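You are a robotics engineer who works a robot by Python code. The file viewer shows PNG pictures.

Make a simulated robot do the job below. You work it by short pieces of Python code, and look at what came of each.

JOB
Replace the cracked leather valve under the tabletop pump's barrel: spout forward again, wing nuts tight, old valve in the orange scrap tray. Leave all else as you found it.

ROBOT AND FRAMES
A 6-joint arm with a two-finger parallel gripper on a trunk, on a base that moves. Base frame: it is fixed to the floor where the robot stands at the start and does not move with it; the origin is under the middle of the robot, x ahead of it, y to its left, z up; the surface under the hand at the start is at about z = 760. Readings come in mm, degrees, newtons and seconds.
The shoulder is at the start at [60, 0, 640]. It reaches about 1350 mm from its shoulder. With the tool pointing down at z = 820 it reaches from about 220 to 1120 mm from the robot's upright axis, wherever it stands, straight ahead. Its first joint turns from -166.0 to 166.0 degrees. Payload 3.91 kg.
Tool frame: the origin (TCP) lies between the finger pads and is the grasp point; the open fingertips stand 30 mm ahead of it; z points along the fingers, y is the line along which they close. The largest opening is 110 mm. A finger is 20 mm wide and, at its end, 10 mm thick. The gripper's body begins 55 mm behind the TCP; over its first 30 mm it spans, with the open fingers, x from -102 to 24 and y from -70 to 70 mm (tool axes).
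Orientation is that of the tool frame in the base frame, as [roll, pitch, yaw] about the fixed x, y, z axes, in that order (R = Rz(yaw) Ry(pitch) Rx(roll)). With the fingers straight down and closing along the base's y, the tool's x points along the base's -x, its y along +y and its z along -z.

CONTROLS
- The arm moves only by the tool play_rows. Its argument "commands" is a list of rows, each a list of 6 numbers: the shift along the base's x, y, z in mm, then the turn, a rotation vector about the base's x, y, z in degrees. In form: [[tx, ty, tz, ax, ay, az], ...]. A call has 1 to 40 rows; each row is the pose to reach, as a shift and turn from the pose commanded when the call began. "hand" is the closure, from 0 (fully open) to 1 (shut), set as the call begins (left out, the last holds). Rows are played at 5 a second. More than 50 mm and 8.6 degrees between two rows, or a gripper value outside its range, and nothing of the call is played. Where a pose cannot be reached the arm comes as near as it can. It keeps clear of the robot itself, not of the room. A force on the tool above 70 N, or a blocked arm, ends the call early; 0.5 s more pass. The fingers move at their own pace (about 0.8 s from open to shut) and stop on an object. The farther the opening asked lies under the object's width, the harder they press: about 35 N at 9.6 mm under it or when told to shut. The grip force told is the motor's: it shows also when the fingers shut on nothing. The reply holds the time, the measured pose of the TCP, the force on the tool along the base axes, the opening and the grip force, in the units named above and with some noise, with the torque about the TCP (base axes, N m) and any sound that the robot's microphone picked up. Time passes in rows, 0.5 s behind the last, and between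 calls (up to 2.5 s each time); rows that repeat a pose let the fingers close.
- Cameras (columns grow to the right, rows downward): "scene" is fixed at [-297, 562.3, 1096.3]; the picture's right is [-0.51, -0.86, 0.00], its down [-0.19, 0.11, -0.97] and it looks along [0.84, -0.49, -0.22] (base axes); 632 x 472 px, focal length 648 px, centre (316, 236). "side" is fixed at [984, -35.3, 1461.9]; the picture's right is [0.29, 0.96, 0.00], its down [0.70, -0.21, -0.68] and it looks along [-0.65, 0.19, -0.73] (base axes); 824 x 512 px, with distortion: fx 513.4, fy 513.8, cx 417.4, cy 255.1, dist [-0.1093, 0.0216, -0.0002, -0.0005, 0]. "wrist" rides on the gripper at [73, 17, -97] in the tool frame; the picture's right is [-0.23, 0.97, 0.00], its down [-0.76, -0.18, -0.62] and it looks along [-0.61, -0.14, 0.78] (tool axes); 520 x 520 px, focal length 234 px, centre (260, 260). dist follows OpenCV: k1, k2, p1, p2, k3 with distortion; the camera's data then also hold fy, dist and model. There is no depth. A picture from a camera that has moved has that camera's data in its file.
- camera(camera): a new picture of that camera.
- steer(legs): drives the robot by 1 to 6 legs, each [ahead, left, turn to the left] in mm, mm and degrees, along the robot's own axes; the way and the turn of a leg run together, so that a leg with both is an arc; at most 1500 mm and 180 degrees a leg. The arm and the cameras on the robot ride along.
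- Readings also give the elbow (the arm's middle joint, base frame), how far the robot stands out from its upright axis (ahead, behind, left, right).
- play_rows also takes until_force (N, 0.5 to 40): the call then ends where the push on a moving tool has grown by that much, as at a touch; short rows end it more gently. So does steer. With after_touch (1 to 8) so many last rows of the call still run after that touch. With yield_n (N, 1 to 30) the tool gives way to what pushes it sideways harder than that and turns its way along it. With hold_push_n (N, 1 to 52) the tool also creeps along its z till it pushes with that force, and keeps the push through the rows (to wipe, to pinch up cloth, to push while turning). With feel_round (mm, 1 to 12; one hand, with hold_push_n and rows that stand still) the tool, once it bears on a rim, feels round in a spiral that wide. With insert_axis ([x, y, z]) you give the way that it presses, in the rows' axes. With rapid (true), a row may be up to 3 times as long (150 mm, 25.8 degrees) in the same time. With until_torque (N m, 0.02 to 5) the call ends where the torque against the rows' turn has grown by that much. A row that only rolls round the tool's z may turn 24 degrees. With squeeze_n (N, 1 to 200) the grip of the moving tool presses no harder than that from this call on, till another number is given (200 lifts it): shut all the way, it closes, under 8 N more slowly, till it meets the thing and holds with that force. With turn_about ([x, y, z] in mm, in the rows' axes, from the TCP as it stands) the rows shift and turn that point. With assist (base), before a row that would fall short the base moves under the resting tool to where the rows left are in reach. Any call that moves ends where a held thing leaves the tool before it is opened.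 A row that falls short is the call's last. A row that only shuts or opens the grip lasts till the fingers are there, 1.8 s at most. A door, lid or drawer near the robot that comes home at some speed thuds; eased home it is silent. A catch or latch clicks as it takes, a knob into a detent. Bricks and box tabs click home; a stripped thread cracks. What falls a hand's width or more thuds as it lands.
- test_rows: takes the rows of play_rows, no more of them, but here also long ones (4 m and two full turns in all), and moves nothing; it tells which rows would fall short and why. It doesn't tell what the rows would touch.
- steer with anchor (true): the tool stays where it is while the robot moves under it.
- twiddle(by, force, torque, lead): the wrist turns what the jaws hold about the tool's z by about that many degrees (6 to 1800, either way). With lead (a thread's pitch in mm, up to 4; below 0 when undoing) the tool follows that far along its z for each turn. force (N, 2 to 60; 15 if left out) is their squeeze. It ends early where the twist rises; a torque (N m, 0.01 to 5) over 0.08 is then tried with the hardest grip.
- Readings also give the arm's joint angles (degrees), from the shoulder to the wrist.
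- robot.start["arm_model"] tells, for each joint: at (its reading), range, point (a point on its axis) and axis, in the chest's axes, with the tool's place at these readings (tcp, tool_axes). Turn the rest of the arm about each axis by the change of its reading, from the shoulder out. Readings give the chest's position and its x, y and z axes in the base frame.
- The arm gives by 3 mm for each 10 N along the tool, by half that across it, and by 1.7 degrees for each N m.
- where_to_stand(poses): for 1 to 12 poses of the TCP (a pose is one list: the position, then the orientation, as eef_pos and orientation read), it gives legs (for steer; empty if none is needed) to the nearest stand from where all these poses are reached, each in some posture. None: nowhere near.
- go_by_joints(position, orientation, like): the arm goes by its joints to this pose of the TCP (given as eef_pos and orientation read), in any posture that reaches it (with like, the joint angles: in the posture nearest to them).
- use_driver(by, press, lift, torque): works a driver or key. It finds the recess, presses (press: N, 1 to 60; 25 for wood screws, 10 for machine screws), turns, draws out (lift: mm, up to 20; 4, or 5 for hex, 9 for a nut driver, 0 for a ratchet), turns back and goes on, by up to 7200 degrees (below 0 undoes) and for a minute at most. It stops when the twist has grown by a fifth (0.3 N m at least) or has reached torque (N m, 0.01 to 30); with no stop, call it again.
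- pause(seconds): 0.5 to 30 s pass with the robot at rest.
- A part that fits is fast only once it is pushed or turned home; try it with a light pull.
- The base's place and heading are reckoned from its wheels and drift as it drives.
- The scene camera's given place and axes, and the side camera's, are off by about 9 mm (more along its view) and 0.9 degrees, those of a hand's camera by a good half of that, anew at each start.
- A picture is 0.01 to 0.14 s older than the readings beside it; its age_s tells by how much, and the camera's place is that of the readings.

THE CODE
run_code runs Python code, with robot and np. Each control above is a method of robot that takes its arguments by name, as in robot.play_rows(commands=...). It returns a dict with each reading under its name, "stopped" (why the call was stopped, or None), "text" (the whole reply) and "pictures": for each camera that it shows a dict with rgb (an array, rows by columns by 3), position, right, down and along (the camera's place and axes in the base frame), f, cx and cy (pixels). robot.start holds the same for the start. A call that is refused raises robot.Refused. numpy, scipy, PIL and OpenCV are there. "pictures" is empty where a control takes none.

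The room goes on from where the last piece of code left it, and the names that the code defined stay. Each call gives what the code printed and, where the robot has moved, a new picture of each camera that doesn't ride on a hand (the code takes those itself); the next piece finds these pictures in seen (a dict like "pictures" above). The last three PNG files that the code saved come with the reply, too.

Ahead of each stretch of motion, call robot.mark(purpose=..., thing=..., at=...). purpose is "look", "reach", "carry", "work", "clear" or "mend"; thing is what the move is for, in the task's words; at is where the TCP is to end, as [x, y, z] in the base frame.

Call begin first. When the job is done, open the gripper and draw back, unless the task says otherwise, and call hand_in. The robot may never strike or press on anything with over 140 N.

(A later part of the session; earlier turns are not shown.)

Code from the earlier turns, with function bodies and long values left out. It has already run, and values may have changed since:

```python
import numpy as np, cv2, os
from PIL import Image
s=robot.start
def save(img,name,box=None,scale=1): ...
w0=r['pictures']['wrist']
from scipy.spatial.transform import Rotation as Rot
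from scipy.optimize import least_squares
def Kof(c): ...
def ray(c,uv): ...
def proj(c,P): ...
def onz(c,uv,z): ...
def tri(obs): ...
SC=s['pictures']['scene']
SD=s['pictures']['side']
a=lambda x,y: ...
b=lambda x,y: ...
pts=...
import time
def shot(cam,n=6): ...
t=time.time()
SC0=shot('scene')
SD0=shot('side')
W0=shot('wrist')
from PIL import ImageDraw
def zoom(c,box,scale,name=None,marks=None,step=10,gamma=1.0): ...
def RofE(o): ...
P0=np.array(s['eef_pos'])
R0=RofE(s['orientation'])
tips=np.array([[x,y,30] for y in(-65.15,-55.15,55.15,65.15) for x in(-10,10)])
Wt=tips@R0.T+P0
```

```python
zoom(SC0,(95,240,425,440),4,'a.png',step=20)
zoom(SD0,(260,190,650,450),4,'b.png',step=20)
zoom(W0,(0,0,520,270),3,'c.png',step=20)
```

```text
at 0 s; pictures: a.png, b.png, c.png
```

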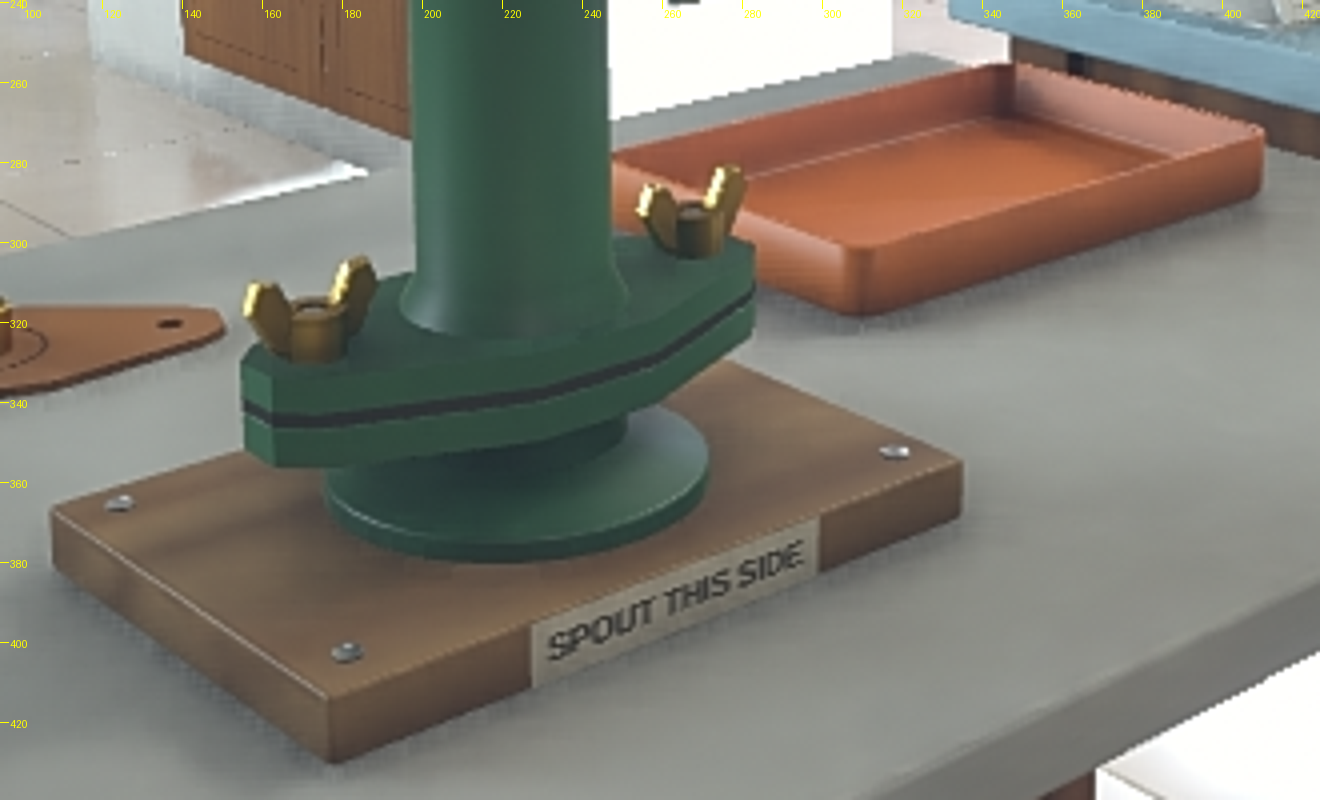

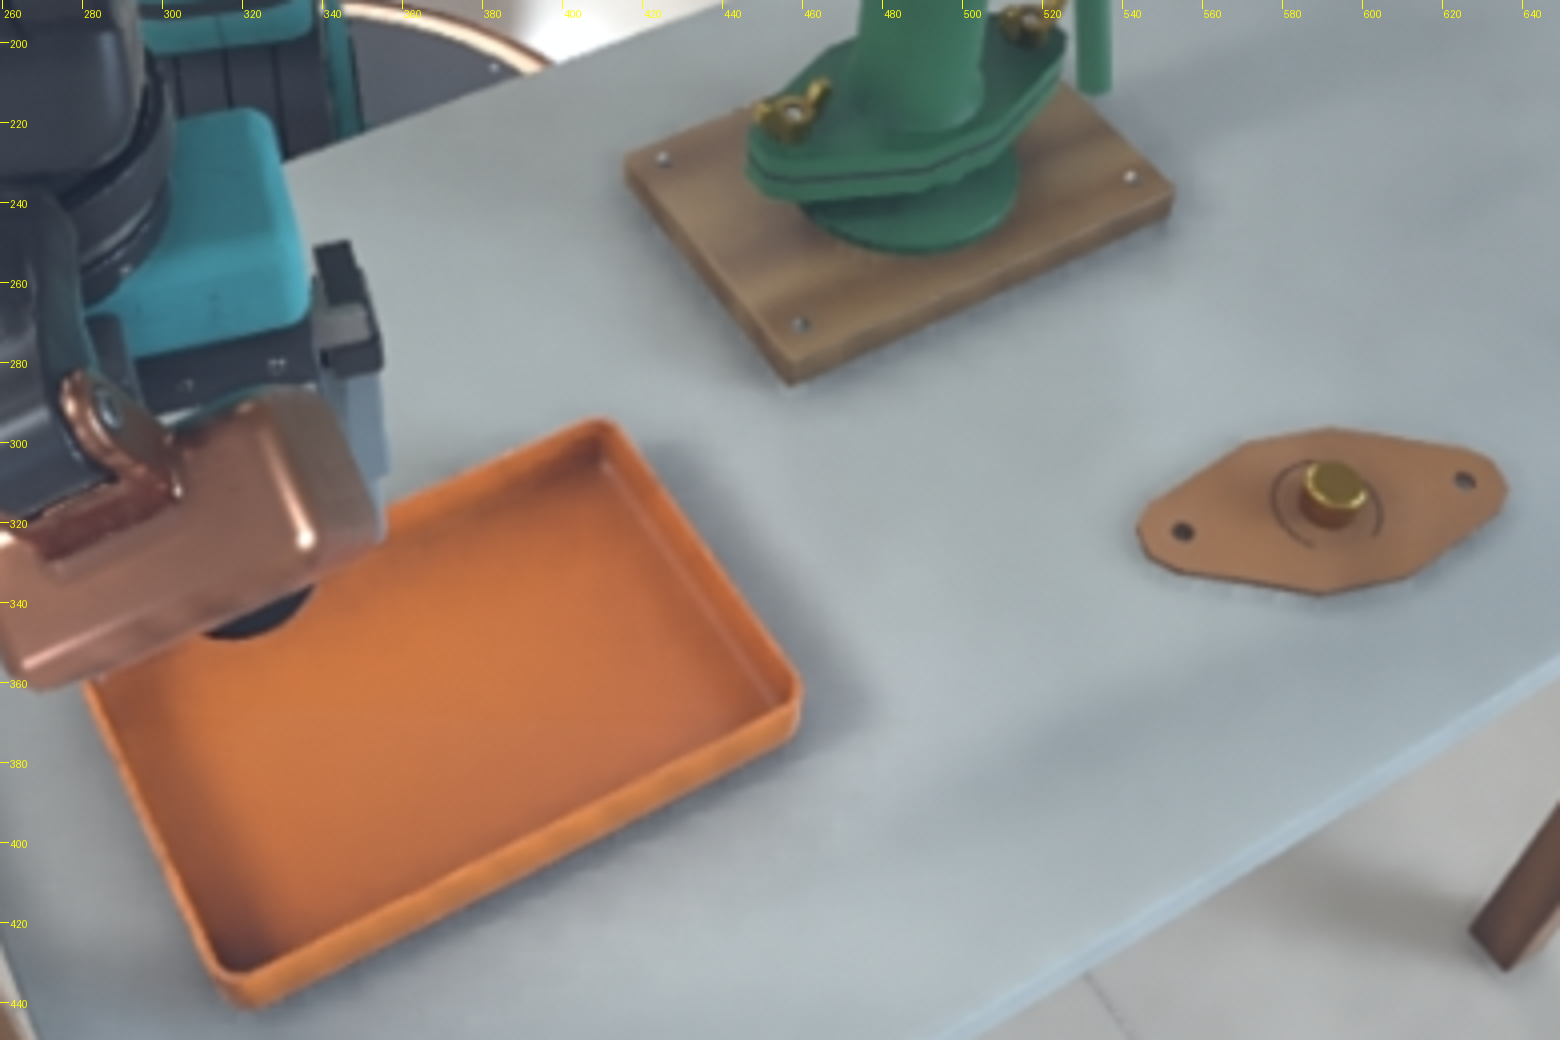

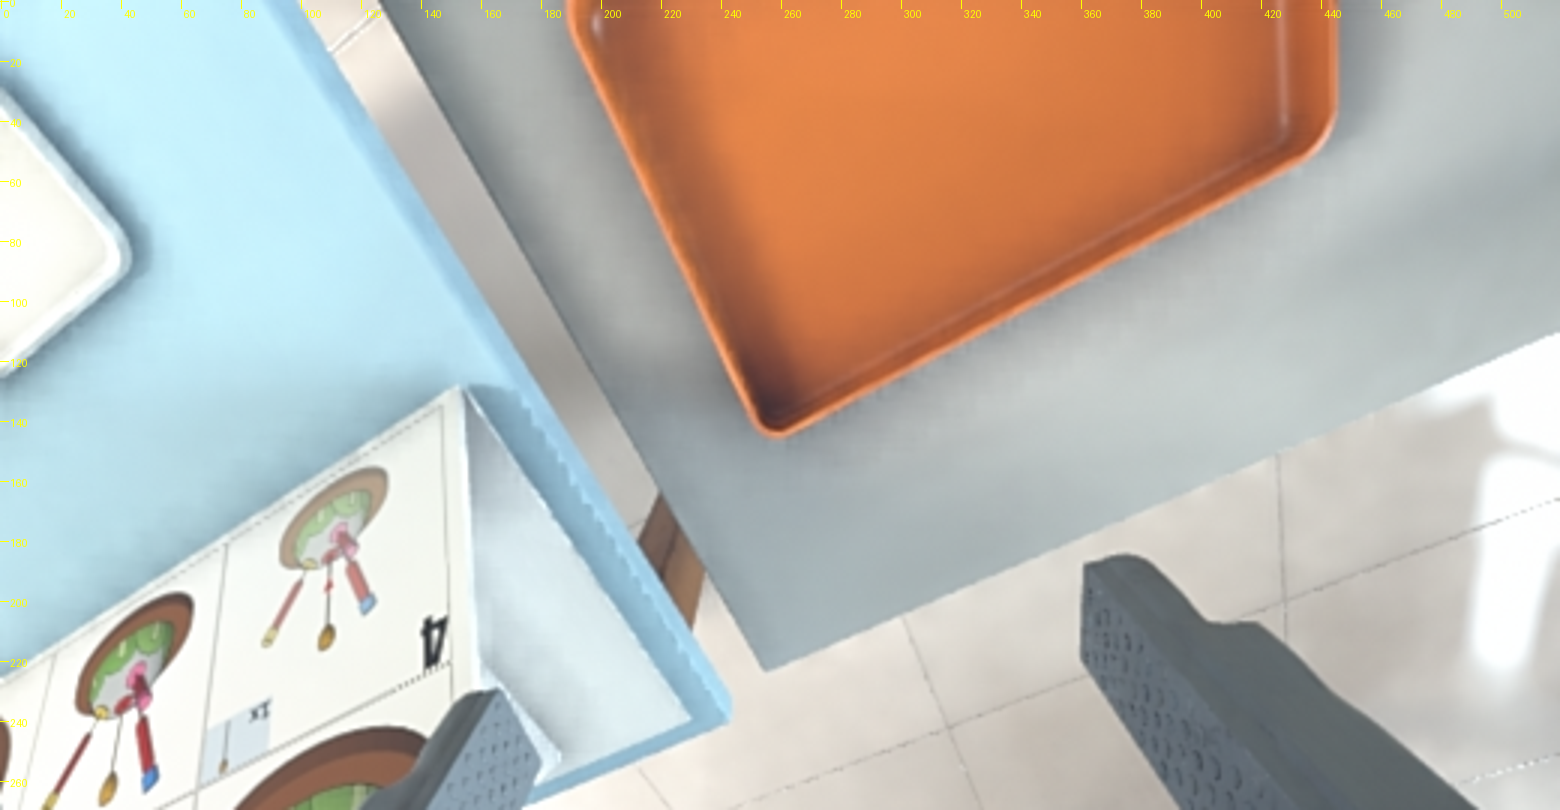

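```python
def zp(box,sc): return lambda x,y:(x/sc+box[0]-.5,y/sc+box[1]-.5)
def corr(c,d):
    M=np.array([c['right'],c['down'],c['along']]).T
    U,_,Vt=np.linalg.svd(M);M=U@Vt
    n=dict(c);n['position']=np.array(c['position'])+M@d[:3]
    M2=M@Rot.from_rotvec(np.radians(d[3:6])).as_matrix()
    n['right'],n['down'],n['along']=M2.T
    return n
OBS=[]   # (camname, camdict, pointname or fixed xyz, uv, sigma)
def ob(cn,c,p,uv,sg=.5): OBS.append((cn,{k:v for k,v in c.items() if k!='rgb'},p,np.array(uv,float),sg))
A=zp((95,240),4);B=zp((260,190),4);C=zp((0,0),3)
for n,uv in dict(scrBL=A(119,503),scrFL=A(346,651),scrFR=A(895,452),bdBL=A(52,509),bdFL=A(330,700),bdFR=A(963,461),bbBL=A(54,568),bbFL=A(333,765),bbFR=A(963,514)).items(): ob('scene',SC0,n,uv,.5 if 'scr' in n else .8)
for n,uv in dict(trFL=A(858,248),trBR=A(1008,64),trFR=A(1264,130),tabBR=A(930,53)).items(): ob('scene',SC0,n,uv,1.5)
for n,uv in dict(scrFR=B(663,159),scrBL=B(1130,177),scrBR=B(800,325),bdFR=B(624,158),bdBR=B(793,362),bdBL=B(1175,188),bbBR=B(793,386),bbBL=B(1171,214),bbFR=B(626,181)).items(): ob('side',SD0,n,uv,.5 if 'scr' in n else .8)
for n,uv in dict(trFL=B(604,419),trBL=B(799,693),trBR=B(228,976)).items(): ob('side',SD0,n,uv,1.5)
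for n,uv in dict(trBR=C(772,436),trBL=C(1327,138),tabBR=C(766,671),trFR=C(569,14)).items(): ob('wrist',W0,n,uv,1.5 if n!='trFR' else 3)
A=zp((145,270),8);B=zp((435,175),10)
ob('scene',SC0,'hubL',A(232,376));ob('scene',SC0,'hubR',A(988,180));ob('side',SD0,'hubL',B(826,191));ob('side',SD0,'hubR',B(233,425))
A=zp((15,300),8);B=zp((260,190),4)
ob('scene',SC0,'nvL',A(179,276));ob('scene',SC0,'nvR',A(980,167));ob('scene',SC0,'nvW',A(587,131))
ob('side',SD0,'nvL',B(1465,480));ob('side',SD0,'nvR',B(1183,532));ob('side',SD0,'nvW',B(1336,482))
# fingers
def T0(x,y,z): return R0@np.array([x,y,z])+P0
C=zp((60,160),3)
for p,uv in [((-10,-55.15,30),C(361,284)),((10,-55.15,30),C(320,207)),((-10,55.15,30),C(901,180)),((10,55.15,30),C(904,84))]: ob('wrist',W0,T0(*p),uv,1.)
A=zp((295,60),12)
for p,uv in [((-10,-55.15,30),A(900,812)),((10,-55.15,30),A(984,816)),((10,55.15,30),A(336,833)),((10,65.15,30),A(276,832))]: ob('scene',SC0,T0(*p),uv,.6)
B=zp((190,240),7)
ob('side',SD0,T0(-10,-55.15,30),B(345,792),1.5)
ZG={'scr':['scrBL','scrFL','scrFR','scrBR'],'bd':['bdBL','bdFL','bdFR','bdBR'],'tab':['bbBL','bbFL','bbFR','bbBR','tabBR'],'tr':['trFL','trBL','trBR','trFR'],'hub':['hubL','hubR'],'nv':['nvL','nvR']}
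CAMS=['scene','side','wrist'];D={k:np.zeros(6) for k in CAMS};PT={}
def BA(verbose=True):
    names=sorted({o[2] for o in OBS if isinstance(o[2],str)})
    for n in names:
        if n not in PT:
            oo=[(corr(o[1],D[o[0]]),o[3]) for o in OBS if isinstance(o[2],str) and o[2]==n]
            PT[n]=tri(oo)[0] if len(oo)>1 else onz(*oo[0],775)
    x0=np.concatenate([D[k] for k in CAMS]+[PT[n] for n in names])
    def un(x): return {k:x[6*i:6*i+6] for i,k in enumerate(CAMS)},{n:x[18+3*i:21+3*i] for i,n in enumerate(names)}
    def f(x):
        d,p=un(x);r=[]
        for cn,c,n,uv,sg in OBS: r+=list((proj(corr(c,d[cn]),p[n] if isinstance(n,str) else n)[0]-uv)/sg)
        for k in CAMS: r+=list(d[k]/(np.array([7,7,14,.7,.7,.7])*(.6 if k=='wrist' else 1)))
        for g,l in ZG.items():
            z=np.array([p[n][2] for n in l if n in p]);r+=list((z-z.mean())/.2)
        for c in('BL','FL','FR','BR'): r+=list((p['bd'+c][:2]-p['bb'+c][:2])/.3)
        r.append((p['nvL'][2]-p['tabBR'][2]-3)/.7)
        r+=list((p['scrBL']+p['scrFR']-p['scrFL']-p['scrBR'])[:2]/.3)
        r+=list((p['scrBL']+p['scrFR']-p['hubL']-p['hubR'])[:2]/2)
        return np.array(r)
    res=least_squares(f,x0,loss='soft_l1',f_scale=1.5)
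    d,p=un(res.x);D.update(d);PT.update(p)
    sd=np.sqrt(np.diag(np.linalg.pinv(res.jac.T@res.jac)));sdd,sdp=un(sd)
    if verbose:
        with np.printoptions(precision=2):
            for k in CAMS: print(k,D[k],sdd[k])
        for n in names: print(n,PT[n],sdp[n])
        r=f(res.x)
        for i,o in enumerate(OBS):
            if np.abs(r[2*i:2*i+2]).max()>2: print('res',i,o[0],o[2],r[2*i:2*i+2]*o[4])
        print('cost',res.cost)
BA()
```

```text
scene [ 7.    5.95  8.56  0.14  0.11 -0.69] [5.86 4.34 9.06 0.21 0.29 0.17]
side [-1.6   1.5  -0.52 -0.12  0.29 -0.05] [4.32 3.58 5.03 0.29 0.31 0.29]
wrist [-0.2  -1.4  12.02  0.02 -0.25 -0.17] [1.   0.9  0.75 0.35 0.34 0.24]
bbBL [408.7 407.9 762.1] [4.3 3.9 2.4]
bbBR [457.1 198.4 762.1] [3.2 2.7 2.4]
bbFL [265.4 374.9 762.1] [4.9 3.9 2.4]
bbFR [314.1 163.9 762.1] [3.9 2.8 2.4]
bdBL [408.7 407.8 779.4] [4.3 3.9 2.4]
bdBR [457.1 198.4 779.4] [3.2 2.7 2.4]
bdFL [265.4 374.9 779.4] [4.9 3.9 2.4]
bdFR [314.1 163.9 779.4] [3.9 2.8 2.4]
hubL [347.  348.9 849. ] [4.3 3.6 2. ]
hubR [375.6 222.4 849. ] [3.6 2.8 2. ]
nvL [592.1 457.8 765.2] [3.8 4.3 2.4]
nvR [580.1 327.6 765.2] [3.2 3.3 2.4]
nvW [585.8 392.6 781.4] [3.5 3.8 2.3]
scrBL [398.2 390.9 781.9] [4.2 3.8 2.4]
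scrBR [439.9 207.  781.9] [3.2 2.6 2.4]
scrFL [282.7 364.9 781.9] [4.7 3.8 2.4]
scrFR [324.4 181.  781.9] [3.8 2.8 2.4]
tabBR [ 801.4 -119.5  762.1] [3.7 3.  2.4]
trBL [618.  141.5 789.9] [2.  2.4 2.3]
trBR [669.1 -82.4 789.9] [1.9 1.7 2.3]
trFL [472.5 108.6 789.9] [3.6 2.7 2.3]
trFR [ 525.2 -117.7  789.9] [2.5 2.6 2.3]
res 14 side scrBL [ 1.1 -0. ]
cost 9.570230748737051
at 0 s; pictures: none, as the robot has not moved
```

```python
def cam(c,n): return corr(c,D[n])
sc=cam(SC0,'scene');sd=cam(SD0,'side')
PC=(PT['hubL']+PT['hubR'])/2;PC[2]=0
eu=PT['hubL']-PT['hubR'];eu[2]=0;eu/=np.linalg.norm(eu);ez=np.array([0,0,1.]);ev=np.cross(eu,ez)
print(PC,eu,ev)
def onplane(c,uv,p,n):
    o,d=ray(c,uv);return o+d*((p-o)@n)/(d@n)
def loc(P): return np.array([(P-PC)@ev,(P-PC)@eu,P[2]])
for n,uv in dict(hend=a(512,414),hknee=a(535,225),hbend=a(595,100),htop=a(674,80),spend=a(825,440),spmid=a(795,345),sproot=a(712,318),rodb=a(660,197)).items():
    print(n,loc(onplane(sc,uv,PC,eu)))
nn=PC-sc['position'];nn[2]=0
for n,uv in dict(capL=a(557,228),capR=a(767,222),capLb=a(557,243),headL=a(566,255),headR=a(762,255),headLb=a(569,325),neck=a(590,375),barL=a(592,500),barR=a(743,500),fil=a(597,650),filb=a(585,680)).items():
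    P=onplane(sc,uv,PC,nn);print(n,round(np.linalg.norm((P-PC)[:2]),1),round(P[2],1))
A=zp((145,270),8);B=zp((435,175),10)
for n,(u,v) in dict(Lout=(A(118,330),B(900,128)),Lin=(A(318,275),B(778,175)),Rin=(A(905,133),B(305,355)),Rout=(A(1058,92),B(150,415))).items():
    print(n,*tri([(sc,u),(sd,v)]),loc(tri([(sc,u),(sd,v)])[0]))
nn=PT['hubL']-sc['position'];nn[2]=0
for uv in [A(181,385),A(290,385),A(183,470),A(294,465)]: print(onplane(sc,uv,PT['hubL'],nn)-PT['hubL'])
# hand outline
A=zp((280,0),6)
for n,uv,x in [('body bottom',A(290,470),24),('teal bottom',A(292,402),24),('teal top',A(296,300),24),('cam bot L',A(470,295),73),('cam bot R',A(555,305),73),('cam top R',A(572,195),73),('cam top L',A(485,180),73),('cu top',A(165,258),-85),('cu left',A(110,460),-102),('cu bot',A(280,538),-102),('lens',A(165,510),-75)]:
    print(n,R0.T@(onplane(sc,uv,T0(x,0,0),R0[:,0])-P0))
nn=P0-sc['position'];nn[2]=0
for uv in [A(305,280),A(302,180),A(302,110),A(543,110),A(258,20)]: print(R0.T@(onplane(sc,uv,P0,nn)-P0))
B=zp((190,240),7)
for uv,z in [(B(555,860),-55),(B(1040,660),-55),(B(1160,590),-50),(B(415,605),-110),(B(950,370),-110),(B(1040,330),-105),(B(930,765),-45)]:
    print('cu',R0.T@(onplane(sd,uv,T0(0,0,z),R0[:,2])-P0))
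# arm model
am=s['arm_model'];JI=[0,1,3,4,5,6]
CH=np.array(s['chest position']);CA=np.array(s['chest axes']).T
def FK(q,full=False):
    R=np.eye(3);t=np.zeros(3);pts=[]
    for k,j in enumerate(JI):
        p=np.array(am['point'][j]);ax=np.array(am['axis'][j]);ax/=np.linalg.norm(ax)
        pts.append(CA@(R@p+t)+CH)
        Rj=Rot.from_rotvec(ax*np.radians(q[k]-am['at'][j])).as_matrix()
        t=R@(p-Rj@p)+t;R=R@Rj
    P=CA@(R@np.array(am['tcp'])+t)+CH;Rt=CA@R@np.array(am['tool_axes']).T
    return (P,Rt,pts) if full else (P,Rt)
LO=np.array([am['range'][j][0] for j in JI]);HI=np.array([am['range'][j][1] for j in JI])
def IK(P,R,q0):
    def f(q):
        p,r=FK(q);return np.concatenate([p-P,200*Rot.from_matrix(r@R.T).as_rotvec()])
    res=least_squares(f,q0);return res.x,np.linalg.norm(res.fun)
q0=np.array(s['joint angles'])[JI];print(FK(q0,True))
for uv in [(390,167),(0,305),(386,0),(0,88)]: print(onz(sd,uv,0),onz(sd,uv,900))
```

```text
[361.3 285.7   0. ] [-0.2  1.   0. ] [ 1.   0.2 -0. ]
hend [109.5  -0.  919. ]
hknee [ 86.6  -0.  998.7]
hbend [  41.6    0.  1049.2]
htop [  -8.8   -0.  1058.5]
spend [-91.4  -0.  943.2]
spmid [-75.7  -0.  973.3]
sproot [-29.1  -0.  976.5]
rodb [   1.2   -0.  1016.7]
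capL 37.4 1005.8
capR 37.6 1007.6
capLb 37.5 1000.4
headL 34.5 996.1
headR 35.6 995.6
headLb 34.2 970.6
neck 27.3 952.1
barL 27.9 905.0
barR 27.7 903.6
fil 27.7 846.7
filb 32.5 834.9
Lout [344.7 364.3 858.7] [0.3 0.3] [  1.1  80.3 858.7]
Lin [351.6 335.4 859.6] [0.6 0.6] [  1.5  50.7 859.6]
Rin [372.9 236.8 859.2] [0.3 0.3] [  0.5 -50.3 859.2]
Rout [380.4 206.5 859.3] [1.3 1.3] [  1.1 -81.4 859.3]
[ 2.   6.2 -0.8]
[-2.3 -7.4 -1.8]
[  2.    6.4 -12.8]
[ -2.4  -7.5 -13.2]
body bottom [ 24.   55.1 -53.6]
teal bottom [ 24.   54.7 -71.6]
teal top [ 24.   53.9 -98.4]
cam bot L [ 73.   30.2 -98.4]
cam bot R [ 73.    2.8 -96.8]
cam top R [  73.    -1.7 -125.2]
cam top L [  73.    26.3 -127.5]
cu top [ -85.    32.7 -115.9]
cu left [-102.    41.7  -57.9]
cu bot [-102.   -18.7  -35.4]
lens [-75.   37.9 -43.2]
[ -16.9   25.9 -106.7]
[ -17.6   27.  -133.7]
[ -17.7   27.2 -152.4]
[  19.2  -29.2 -152.8]
[ -24.6   37.8 -176.3]
cu [-85.8 -14.6 -55. ]
cu [-74.2  44.  -55. ]
cu [-64.7  60.1 -50. ]
cu [ -88.3  -17.5 -110. ]
cu [ -73.3   40.5 -110. ]
cu [ -66.4   51.1 -105. ]
cu [-78.3  28.7 -45. ]
(array([ 659.8,  -73.1, 1055.9]), array([[-1., -0.,  0.],
       [ 0.,  1., -0.],
       [-0., -0., -1.]]), [array([ 61.1,   0.4, 490.7]), array([ 61.1,   0.5, 640.7]), array([ 115.2,   -6.2, 1232.8]), array([ 290.4,  -27.7, 1273.2]), array([ 659.6,  -73. , 1260.9]), array([ 659.6,  -73. , 1190.9])])
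[-877.2  397.4    0. ] [269.7 129.7 900. ]
[ -512. -1231.     0.] [ 410.  -495.8  900. ]
[-2890.3   888.6     0. ] [-503.5  318.4  900. ]
[-2403.1 -1721.8     0. ] [-316.4 -684.3  900. ]
at 0 s; pictures: none, as the robot has not moved
```

```python
from scipy.spatial.transform import Slerp
def boxpts(lo,hi,st=5):
    g=[np.linspace(l,h,max(2,int(np.ceil((h-l)/st))+1)) for l,h in zip(lo,hi)]
    G=np.stack(np.meshgrid(*g,indexing='ij'),-1);m=np.ones(G.shape[:3],bool);m[1:-1,1:-1,1:-1]=False
    return G[m]
def hand_parts(w):
    p={}
    f=np.vstack([boxpts((-10,w/2,0),(10,w/2+10,30),3),boxpts((-10,w/2,-45),(10,w/2+14,0)),boxpts((-14,w/2,-62),(14,w/2+15,-42))])
    p['fingers']=np.vstack([f,f*[1,-1,1]])
    p['body']=boxpts((-24,-58,-99),(24,58,-54));p['cam']=boxpts((35,-3,-140),(91,33,-96));p['copper']=boxpts((-102,-25,-120),(-50,58,-33))
    t=np.linspace(0,2*np.pi,36,endpoint=False)
    p['wrist']=np.vstack([np.c_[r*np.cos(t),r*np.sin(t),0*t+z] for z,r in [(-105,36),(-120,36),(-135,36),(-150,42),(-165,55),(-180,65),(-205,70),(-230,65),(-250,55)]])
    return p
def seg(P,a,b,r):
    a=np.array(a,float);b=np.array(b,float);t=np.clip((P-a)@(b-a)/((b-a)@(b-a)),0,1);return np.linalg.norm(P-a-t[:,None]*(b-a),axis=1)-r
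def cyl(P,r,z0,z1):
    d=np.c_[np.hypot(P[:,0],P[:,1])-r,np.maximum(z0-P[:,2],P[:,2]-z1)];return np.linalg.norm(np.maximum(d,0),axis=1)+np.minimum(d.max(1),0)
def bx(P,lo,hi):
    d=np.maximum(np.array(lo)-P,P-np.array(hi));return np.linalg.norm(np.maximum(d,0),axis=1)+np.minimum(d.max(1),0)
BOFF=np.zeros(3)
def sdf(W):
    L=np.c_[(W-PC)@ev,(W-PC)@eu,W[:,2]];W2=W-BOFF;P=np.c_[(W2-PC)@ev,(W2-PC)@eu,W2[:,2]]
    t0=loc(PT['trFR']);t1=loc(PT['trBL'])
    return dict(barrel=np.min([cyl(P,28,836,1016),cyl(P,32,836,840),cyl(P,32,956,1010),cyl(P,35.5,963,1000),cyl(P,38,999,1007)],0),
     spout=np.min([seg(P,(-29,0,977),(-73,0,975),14),seg(P,(-73,0,975),(-90,0,947),14)],0),
     handle=np.min([seg(P,(-8,0,1058),(42,0,1050),8),seg(P,(42,0,1050),(87,0,999),7),seg(P,(87,0,999),(110,0,919),7),seg(P,(26,0,1005),(26,0,1050),11),seg(P,(0,0,1005),(0,0,1050),4)],0),
     flange=bx(P,(-42,-81,826),(42,81,836)),base=bx(L,(-42,-81,812),(42,81,823)),board=bx(L,(-74,-108,700),(74,108,780)),table=W[:,2]-762,tray=bx(L,(t0[0],t0[1],700),(t1[0],t1[1],790)))
def clear(P,R,w,skip=(),n=3):
    out=[]
    for k,p in hand_parts(w).items():
        for o,d in sdf(p@R.T+P).items():
            if (k,o) not in skip: out.append((round(float(d.min()),1),k,o))
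    return sorted(out)[:n]
def lean(az,th):
    az,th=np.radians([az,th]);h=np.array([np.cos(az),np.sin(az),0])
    z=-(np.sin(th)*h+np.cos(th)*ez);x=-np.cos(th)*h+np.sin(th)*ez
    return np.c_[x,np.cross(z,x),z]
def hv(az): return np.array([np.cos(np.radians(az)),np.sin(np.radians(az)),0])
def tippose(tip,az,th):
    R=lean(az,th);return np.array(tip)-30*R[:,2],R
AZL=np.degrees(np.arctan2(eu[1],eu[0]));AZR=AZL-180;print(AZL)
for th in (35,40):
  for nm,az0 in (('hubR',AZR),('hubL',AZL)):
    q=q0.copy()
    for f in np.linspace(0,1,6):
        q,e=IK(*tippose(P0*(1-f)+PT[nm]*f,az0*f,th*f),q)
    qq=q
    for ps in (-75,-60,-45,0,45,60,75):
        P,R=tippose(PT[nm]-[0,0,4]-3*hv(az0+ps),az0+ps,th);q,e=IK(P,R,qq)
        print(th,nm,ps,q,round(e,1),'OK' if (q>LO).all() and (q<HI).all() else 'LIM',clear(P,R,50,skip=[('fingers','flange'),('fingers','base')],n=2))
```

```text
102.75857387150361
35 hubR -75 [-39.  -32.5 140.8 -10.6  37.7 197.7] 0.0 LIM [(0.2, 'fingers', 'barrel'), (10.7, 'body', 'spout')]
35 hubR -60 [-31.3 -32.5 140.8  10.7  37.7 162. ] 0.0 OK [(2.0, 'fingers', 'barrel'), (21.7, 'cam', 'barrel')]
35 hubR -45 [-24.3 -30.8 140.   27.1  43.8 131.3] 0.0 OK [(8.3, 'fingers', 'barrel'), (21.0, 'cam', 'barrel')]
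35 hubR 0 [-15.2 -20.5 133.9  37.7  69.7  78. ] 0.0 OK [(21.6, 'cam', 'barrel'), (29.2, 'fingers', 'barrel')]
35 hubR 45 [-19.6 -10.4 126.   26.8  88.   45.2] 0.0 OK [(4.6, 'cam', 'barrel'), (8.3, 'fingers', 'barrel')]
35 hubR 60 [-22.6  -7.9 123.7  21.6  92.3  35.2] 0.0 OK [(-1.4, 'cam', 'barrel'), (2.0, 'fingers', 'barrel')]
35 hubR 75 [-25.9  -6.  122.   15.8  95.5  25.2] 0.0 OK [(-2.7, 'cam', 'barrel'), (0.2, 'fingers', 'barrel')]
35 hubL -75 [-45.5   1.4 114.2  10.2  98.   16.1] 0.0 OK [(0.2, 'fingers', 'barrel'), (14.6, 'body', 'barrel')]
35 hubL -60 [-48.9   2.1 113.4   3.5  99.3   5.6] 0.0 OK [(2.0, 'fingers', 'barrel'), (21.7, 'cam', 'barrel')]
35 hubL -45 [-52.2   2.1 113.4  -3.2  99.3  -5. ] 0.0 OK [(8.3, 'fingers', 'barrel'), (21.0, 'cam', 'barrel')]
35 hubL 0 [-61.7  -1.6 117.5 -22.1  91.8 -36.2] 0.0 OK [(21.6, 'cam', 'barrel'), (29.2, 'fingers', 'barrel')]
35 hubL 45 [-67.4 -10.2 125.8 -35.9  74.5 -67.3] 0.0 OK [(4.6, 'cam', 'barrel'), (8.3, 'fingers', 'barrel')]
35 hubL 60 [-67.6 -13.7 128.8 -38.4  66.8 -79. ] 0.0 OK [(-1.4, 'cam', 'barrel'), (2.0, 'fingers', 'barrel')]
35 hubL 75 [-66.4 -17.3 131.6 -39.   58.2 -92.4] 0.0 OK [(-2.7, 'cam', 'barrel'), (0.2, 'fingers', 'barrel')]
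40 hubR -75 [-39.8 -34.1 142.9 -14.4  32.7 201.5] 0.0 LIM [(0.3, 'fingers', 'barrel'), (11.7, 'body', 'spout')]
40 hubR -60 [-30.5 -34.1 142.9  14.6  32.7 158.2] 0.0 OK [(2.4, 'fingers', 'barrel'), (28.7, 'body', 'spout')]
40 hubR -45 [-22.3 -32.1 142.   34.5  41.1 124. ] 0.0 OK [(8.8, 'fingers', 'barrel'), (31.1, 'cam', 'barrel')]
40 hubR 0 [-12.6 -20.1 135.   42.7  71.3  73.3] 0.0 OK [(29.9, 'fingers', 'barrel'), (35.2, 'cam', 'barrel')]
40 hubR 45 [-18.   -8.9 126.   29.6  90.9  43.2] 0.0 OK [(8.8, 'fingers', 'barrel'), (17.7, 'cam', 'barrel')]
40 hubR 60 [-21.3  -6.2 123.5  23.7  95.4  33.8] 0.0 OK [(2.4, 'fingers', 'barrel'), (8.8, 'cam', 'barrel')]
40 hubR 75 [-25.1  -4.1 121.5  17.4  98.9  24.3] 0.0 OK [(0.3, 'fingers', 'barrel'), (0.8, 'cam', 'barrel')]
40 hubL -75 [-45.    3.3 113.4  11.2 101.7  15.7] 0.0 OK [(0.3, 'fingers', 'barrel'), (21.6, 'body', 'barrel')]
40 hubL -60 [-48.7   4.  112.6   3.9 103.2   5.4] 0.0 OK [(2.4, 'fingers', 'barrel'), (29.0, 'cam', 'barrel')]
40 hubL -45 [-52.4   4.1 112.6  -3.5 103.2  -4.9] 0.0 OK [(8.8, 'fingers', 'barrel'), (31.1, 'cam', 'barrel')]
40 hubL 0 [-62.8  -0.  117.2 -24.5  95.1 -35. ] 0.0 OK [(29.9, 'fingers', 'barrel'), (35.2, 'cam', 'barrel')]
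40 hubL 45 [-69.4  -9.4 126.5 -40.4  76.5 -63.7] 0.0 OK [(8.8, 'fingers', 'barrel'), (17.7, 'cam', 'barrel')]
40 hubL 60 [-69.8 -13.4 129.9 -43.8  68.1 -74.3] 0.0 OK [(2.4, 'fingers', 'barrel'), (8.8, 'cam', 'barrel')]
40 hubL 75 [-68.7 -17.4 133.1 -45.4  58.6 -86.4] 0.0 OK [(0.3, 'fingers', 'barrel'), (0.8, 'cam', 'barrel')]
at 0 s; pictures: none, as the robot has not moved
```

```python
def armclear(q):
    P,R,p=FK(q,True);d=(p[3]-p[4]);d/=np.linalg.norm(d)
    t=np.linspace(0,540,55);W=p[4]+t[:,None]*d;r=52+t/540*15
    out=[(round(float((v-r).min()),1),'forearm',k) for k,v in sdf(W).items()]
    return sorted(out)[0]
for nm,az0,qq in (('hubR',AZR,[-12,-20,135,42,71,73]),('hubL',AZL,[-62,0,117,-24,95,-35])):
    for ps in (-60,-45,-30,0,45,60):
        P,R=tippose(PT[nm]-[0,0,4]-3*hv(az0+ps),az0+ps,40);q,e=IK(P,R,np.array(qq,float));print(nm,ps,armclear(q),FK(q,True)[2][4],FK(q,True)[2][2])
P,R,p=FK(q0,True);d=(p[3]-p[4]);d/=np.linalg.norm(d)
mk=[]
for t in range(0,400,40):
    c=p[4]+t*d+[3,0,-4];n=np.cross(d,c-sd['position']);n/=np.linalg.norm(n);r=52+t/540*15
    mk+=list(proj(sd,[c+n*r,c-n*r,c]))
zoom(SD0,(120,0,400,260),3,'a.png',marks=mk,step=20)
```

```text
hubR -60 (91.6, 'forearm', 'spout') [ 267.   121.8 1025. ] [-192.  -148.9 1157.6]
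hubR -45 (110.3, 'forearm', 'barrel') [ 296.7   97.1 1025. ] [-193.9 -104.3 1167.5]
hubR -30 (117.8, 'forearm', 'barrel') [ 331.8   80.9 1025. ] [-172.2  -69.  1183.2]
hubR 0 (123.9, 'forearm', 'barrel') [ 408.4   78.  1025. ] [ -95.   -34.5 1213.4]
hubR 45 (96.9, 'forearm', 'barrel') [ 500.9  143.4 1024.9] [  17.8  -13.7 1233.5]
hubR 60 (79.8, 'forearm', 'barrel') [ 517.1  178.5 1024.9] [  44.5   -6.1 1235. ]
hubL -60 (-0.1, 'forearm', 'handle') [ 455.7  449.5 1024.9] [ 119.1   66.4 1228.8]
hubL -45 (17.1, 'forearm', 'handle') [ 426.   474.2 1024.9] [ 114.9   70.1 1228.7]
hubL -30 (36.5, 'forearm', 'handle') [ 390.9  490.4 1024.9] [ 106.4   67.6 1229.7]
hubL 0 (74.3, 'forearm', 'handle') [ 314.3  493.4 1025. ] [  82.2   41.4 1233.5]
hubL 45 (88.2, 'forearm', 'spout') [ 221.8  427.9 1025. ] [  43.   -47.8 1233.1]
hubL 60 (80.1, 'forearm', 'spout') [ 205.6  392.8 1025. ] [  29.4  -86.  1228.1]
at 0 s; pictures: a.png
```

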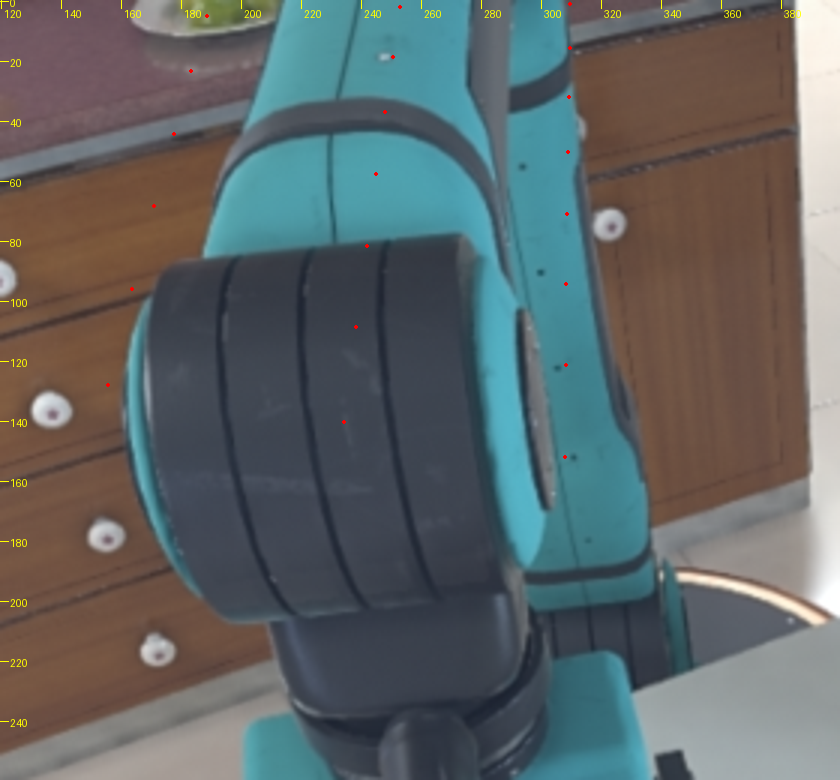

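```python
CMD=[P0.copy(),R0.copy()];LAST=s;LOG=[];WID=110.
def meas(r=None):
    r=r or LAST;return np.array(r['eef_pos'],float),RofE(r['orientation'])
def rv(R): return np.degrees(Rot.from_matrix(R).as_rotvec())
def Rz(d): return Rot.from_euler('z',d,degrees=True).as_matrix()
def rows_of(poses): return [[float(v) for v in np.r_[P-CMD[0],rv(R@CMD[1].T)]] for P,R in poses]
def play(poses,w=None,quiet=False,**kw):
    global LAST,WID
    if w is not None: kw['hand']=float(np.clip(1-w/110.,0,1));WID=w
    r=robot.play_rows(commands=rows_of(poses),**kw);LAST=r
    LOG.append({k:v for k,v in r.items() if k!='pictures'})
    P,R=meas(r)
    if r['stopped'] or 'hold_push_n' in kw or 'yield_n' in kw: CMD[0]=P.copy();CMD[1]=R.copy()
    else: CMD[0]=poses[-1][0].copy();CMD[1]=poses[-1][1].copy()
    if not quiet or r['stopped']:
        print('t',r['time'],'P',P,'err',P-poses[-1][0],rv(R@poses[-1][1].T),'F',r['contact_force'],'T',r['wrist_torque'],'w',r['grip_width'],r['gripper_force'],r['stopped'] or '')
    ex={k:v for k,v in r.items() if k not in s}
    if ex and not quiet: print('   ',ex)
    return r
def path(wps,v=35,w=7.5,blend=0,start=None,nmin=2):
    ps=[start or tuple(CMD)]+list(wps)
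    L=[max(np.linalg.norm(b_[0]-a_[0])/v,np.linalg.norm(rv(b_[1]@a_[1].T))/w,1e-3) for a_,b_ in zip(ps,ps[1:])]
    S=np.r_[0,np.cumsum(L)];T=S[-1]
    n=nmin
    while True:
        sp=np.minimum(1,np.minimum(np.arange(n)+1,n-np.arange(n))/2.2)
        if sp.sum()>=T: break
        n+=1
    ss=np.minimum(np.cumsum(sp)/sp.sum()*T,T)
    sl=Slerp(S,Rot.from_matrix([p[1] for p in ps]));X=np.array([p[0] for p in ps]);out=[]
    for x in ss:
        bw=min(blend,x,T-x);xs=np.clip(x+np.linspace(-bw,bw,9),0,T)
        out.append((np.array([np.interp(xs,S,X[:,k]).mean() for k in range(3)]),sl(xs).mean().as_matrix()))
    return out
def check(poses,w,skip=(),every=1):
    q=np.array(LAST['joint angles'])[JI];best=[];lim=False
    for i,(P,R) in enumerate(poses):
        q,e=IK(P,R,q);lim|=bool(e>1 or (q<LO).any() or (q>HI).any())
        if i%every==0 or i==len(poses)-1: best+=[c+(i,) for c in clear(P,R,w,skip)]+[armclear(q)+(i,)]
    seen_=set();o=[]
    for c in sorted(best):
        if c[1:3] not in seen_: seen_.add(c[1:3]);o.append(c)
    print(len(poses),'rows','LIMIT' if lim else 'ok',q,o[:4]);return (not lim) and o[0][0]
TH=40
goal=tippose(PT['hubR']+45*hv(AZR)+[0,0,65],AZR,TH)
pp=path([goal]);ok=check(pp,110)
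if ok and ok>15:
    robot.mark(purpose='reach',thing='right wing nut',at=tippose(PT['hubR']-[0,0,4],AZR,TH)[0].tolist())
    r=play(pp,w=50);print(r['text'],r['pictures'].keys())
    W1=shot('wrist');SC1=shot('scene');SD1=shot('side');M1=meas()
    zoom(W1,(0,0,520,400),3,'a.png',marks=proj(cam(W1,'wrist'),[PT[k] for k in('hubR','scrFR','scrBR','bdFR','bdBR')]),step=20)
```

```text
13 rows ok [ -4.9 -21.9 128.7  40.   82.1  73.2] [(81.4, 'fingers', 'flange', 12), (88.1, 'fingers', 'barrel', 12), (93.0, 'fingers', 'base', 12), (121.6, 'fingers', 'handle', 10)]
t 3.9 P [387.6 160.5 938.8] err [-2.2  0.8  1.9] [-0.1 -0.   0.2] F [-0.1, -0.2, -0.4] T [0.01, 0.01, 0.0] w 49.8 0.0 
    {"joints allow a turn about the tool's z of": [90.0, -240.0]}
time: 3.9
eef_pos: [387.6, 160.5, 938.8]
orientation: [-180.0, -39.9, 103.0]
contact_force: [-0.1, -0.2, -0.4]
wrist_torque: [0.01, 0.01, 0.0]
grip_width: 49.8
gripper_force: 0.0
joint angles: [-5.2, -22.1, 0.0, 128.4, 39.9, 82.4, 73.5]
elbow: [-120.4, -16.6, 1205.8]
joints allow a turn about the tool's z of: [90.0, -240.0]
robot x, y, heading: [4.3, 2.3, -0.2]
stands out: [470.0, 305.0, 305.0, 305.0]
chest position: [61.7, -0.2, 638.0]
chest axes: [[1.0, 0.0, -0.001], [0.0, 1.0, -0.0001], [0.001, 0.0001, 1.0]] dict_keys([])
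at 4 s; pictures: scene, side, a.png
```

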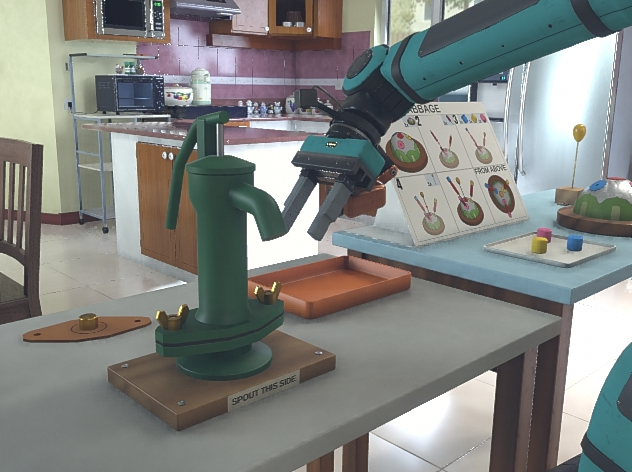

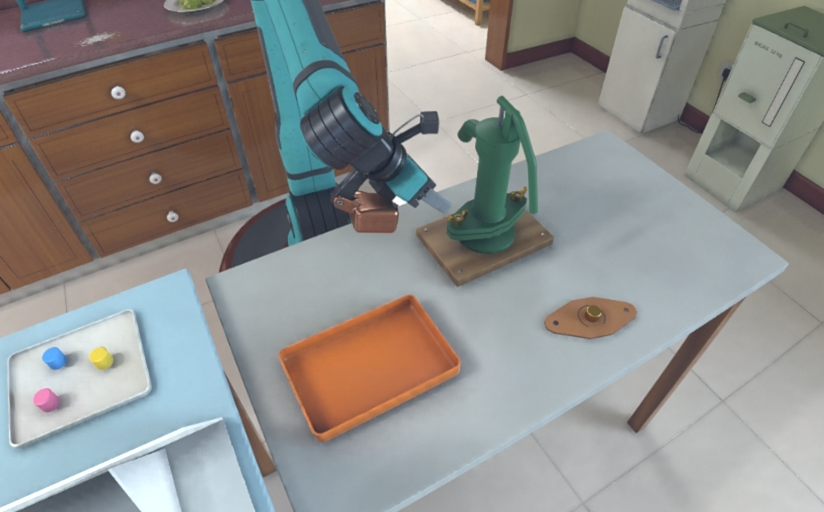

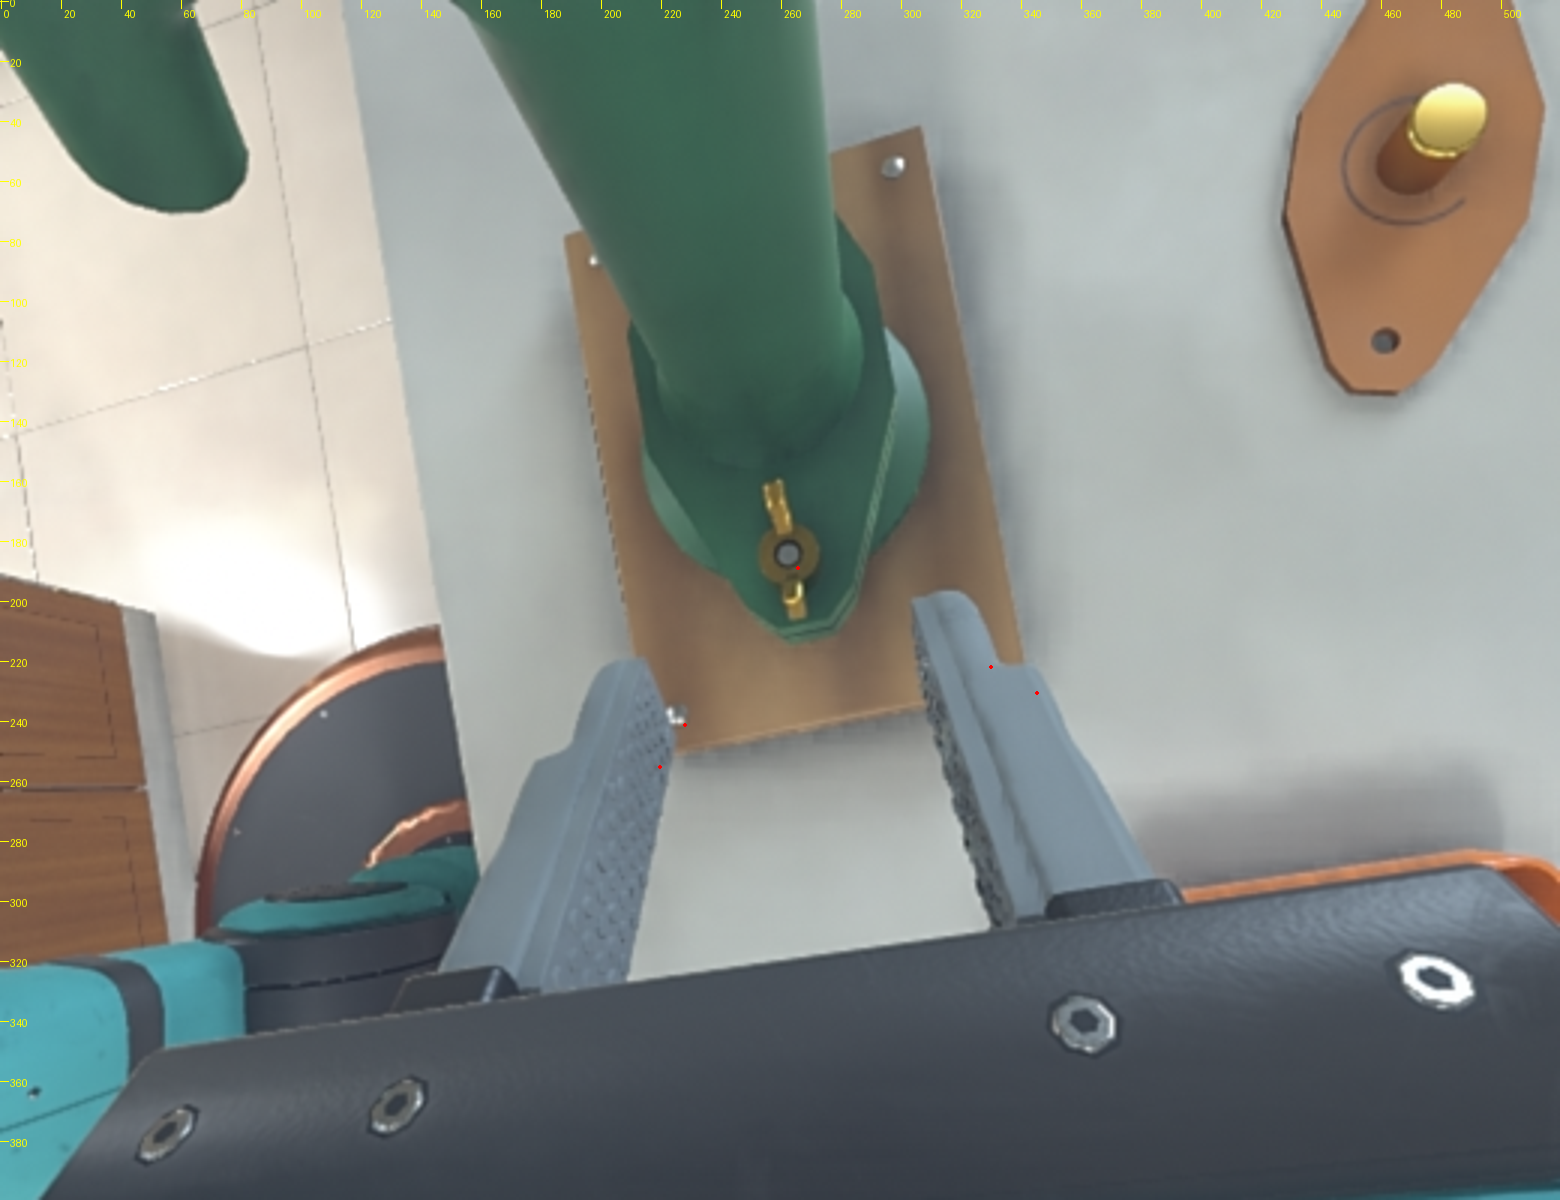

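```python
for i in range(3):
    p=robot.camera(camera='wrist')['pictures']['wrist'];print(p['position'],p['age_s'])
with np.printoptions(precision=4):
  for W,M in((W0,(P0,R0)),(W1,M1)):
    print(M[1].T@(W['position']-M[0]),M[1].T@W['right'],M[1].T@W['down'],M[1].T@W['along'])
def tipsW(M,w): return np.array([[x,y,30] for y in(-w/2-10,-w/2,w/2,w/2+10) for x in(-10,10)])@M[1].T+M[0]
zoom(W1,(180,30,340,260),6,'a.png',marks=proj(cam(W1,'wrist'),tipsW(M1,50)),gamma=.8)
zoom(SC1,(270,80,410,250),8,'b.png',marks=proj(sc,tipsW(M1,50)),gamma=.8)
zoom(SD1,(330,100,480,240),8,'c.png',marks=proj(sd,tipsW(M1,50)),gamma=.8)
```

```text
[ 406.4  158.2 1061.7] 0.041
[ 406.4  158.2 1061.7] 0.041
[ 406.4  158.2 1061.7] 0.041
[ 72.773   16.4271 -99.102 ] [-0.2263  0.974  -0.0035] [-0.7612 -0.1791 -0.6233] [-0.6079 -0.1384  0.7819]
[ 73.8705  17.8008 -98.4349] [-0.2264  0.974  -0.0006] [-0.7619 -0.1774 -0.623 ] [-0.6069 -0.1406  0.7822]
at 4 s; pictures: a.png, b.png, c.png
```

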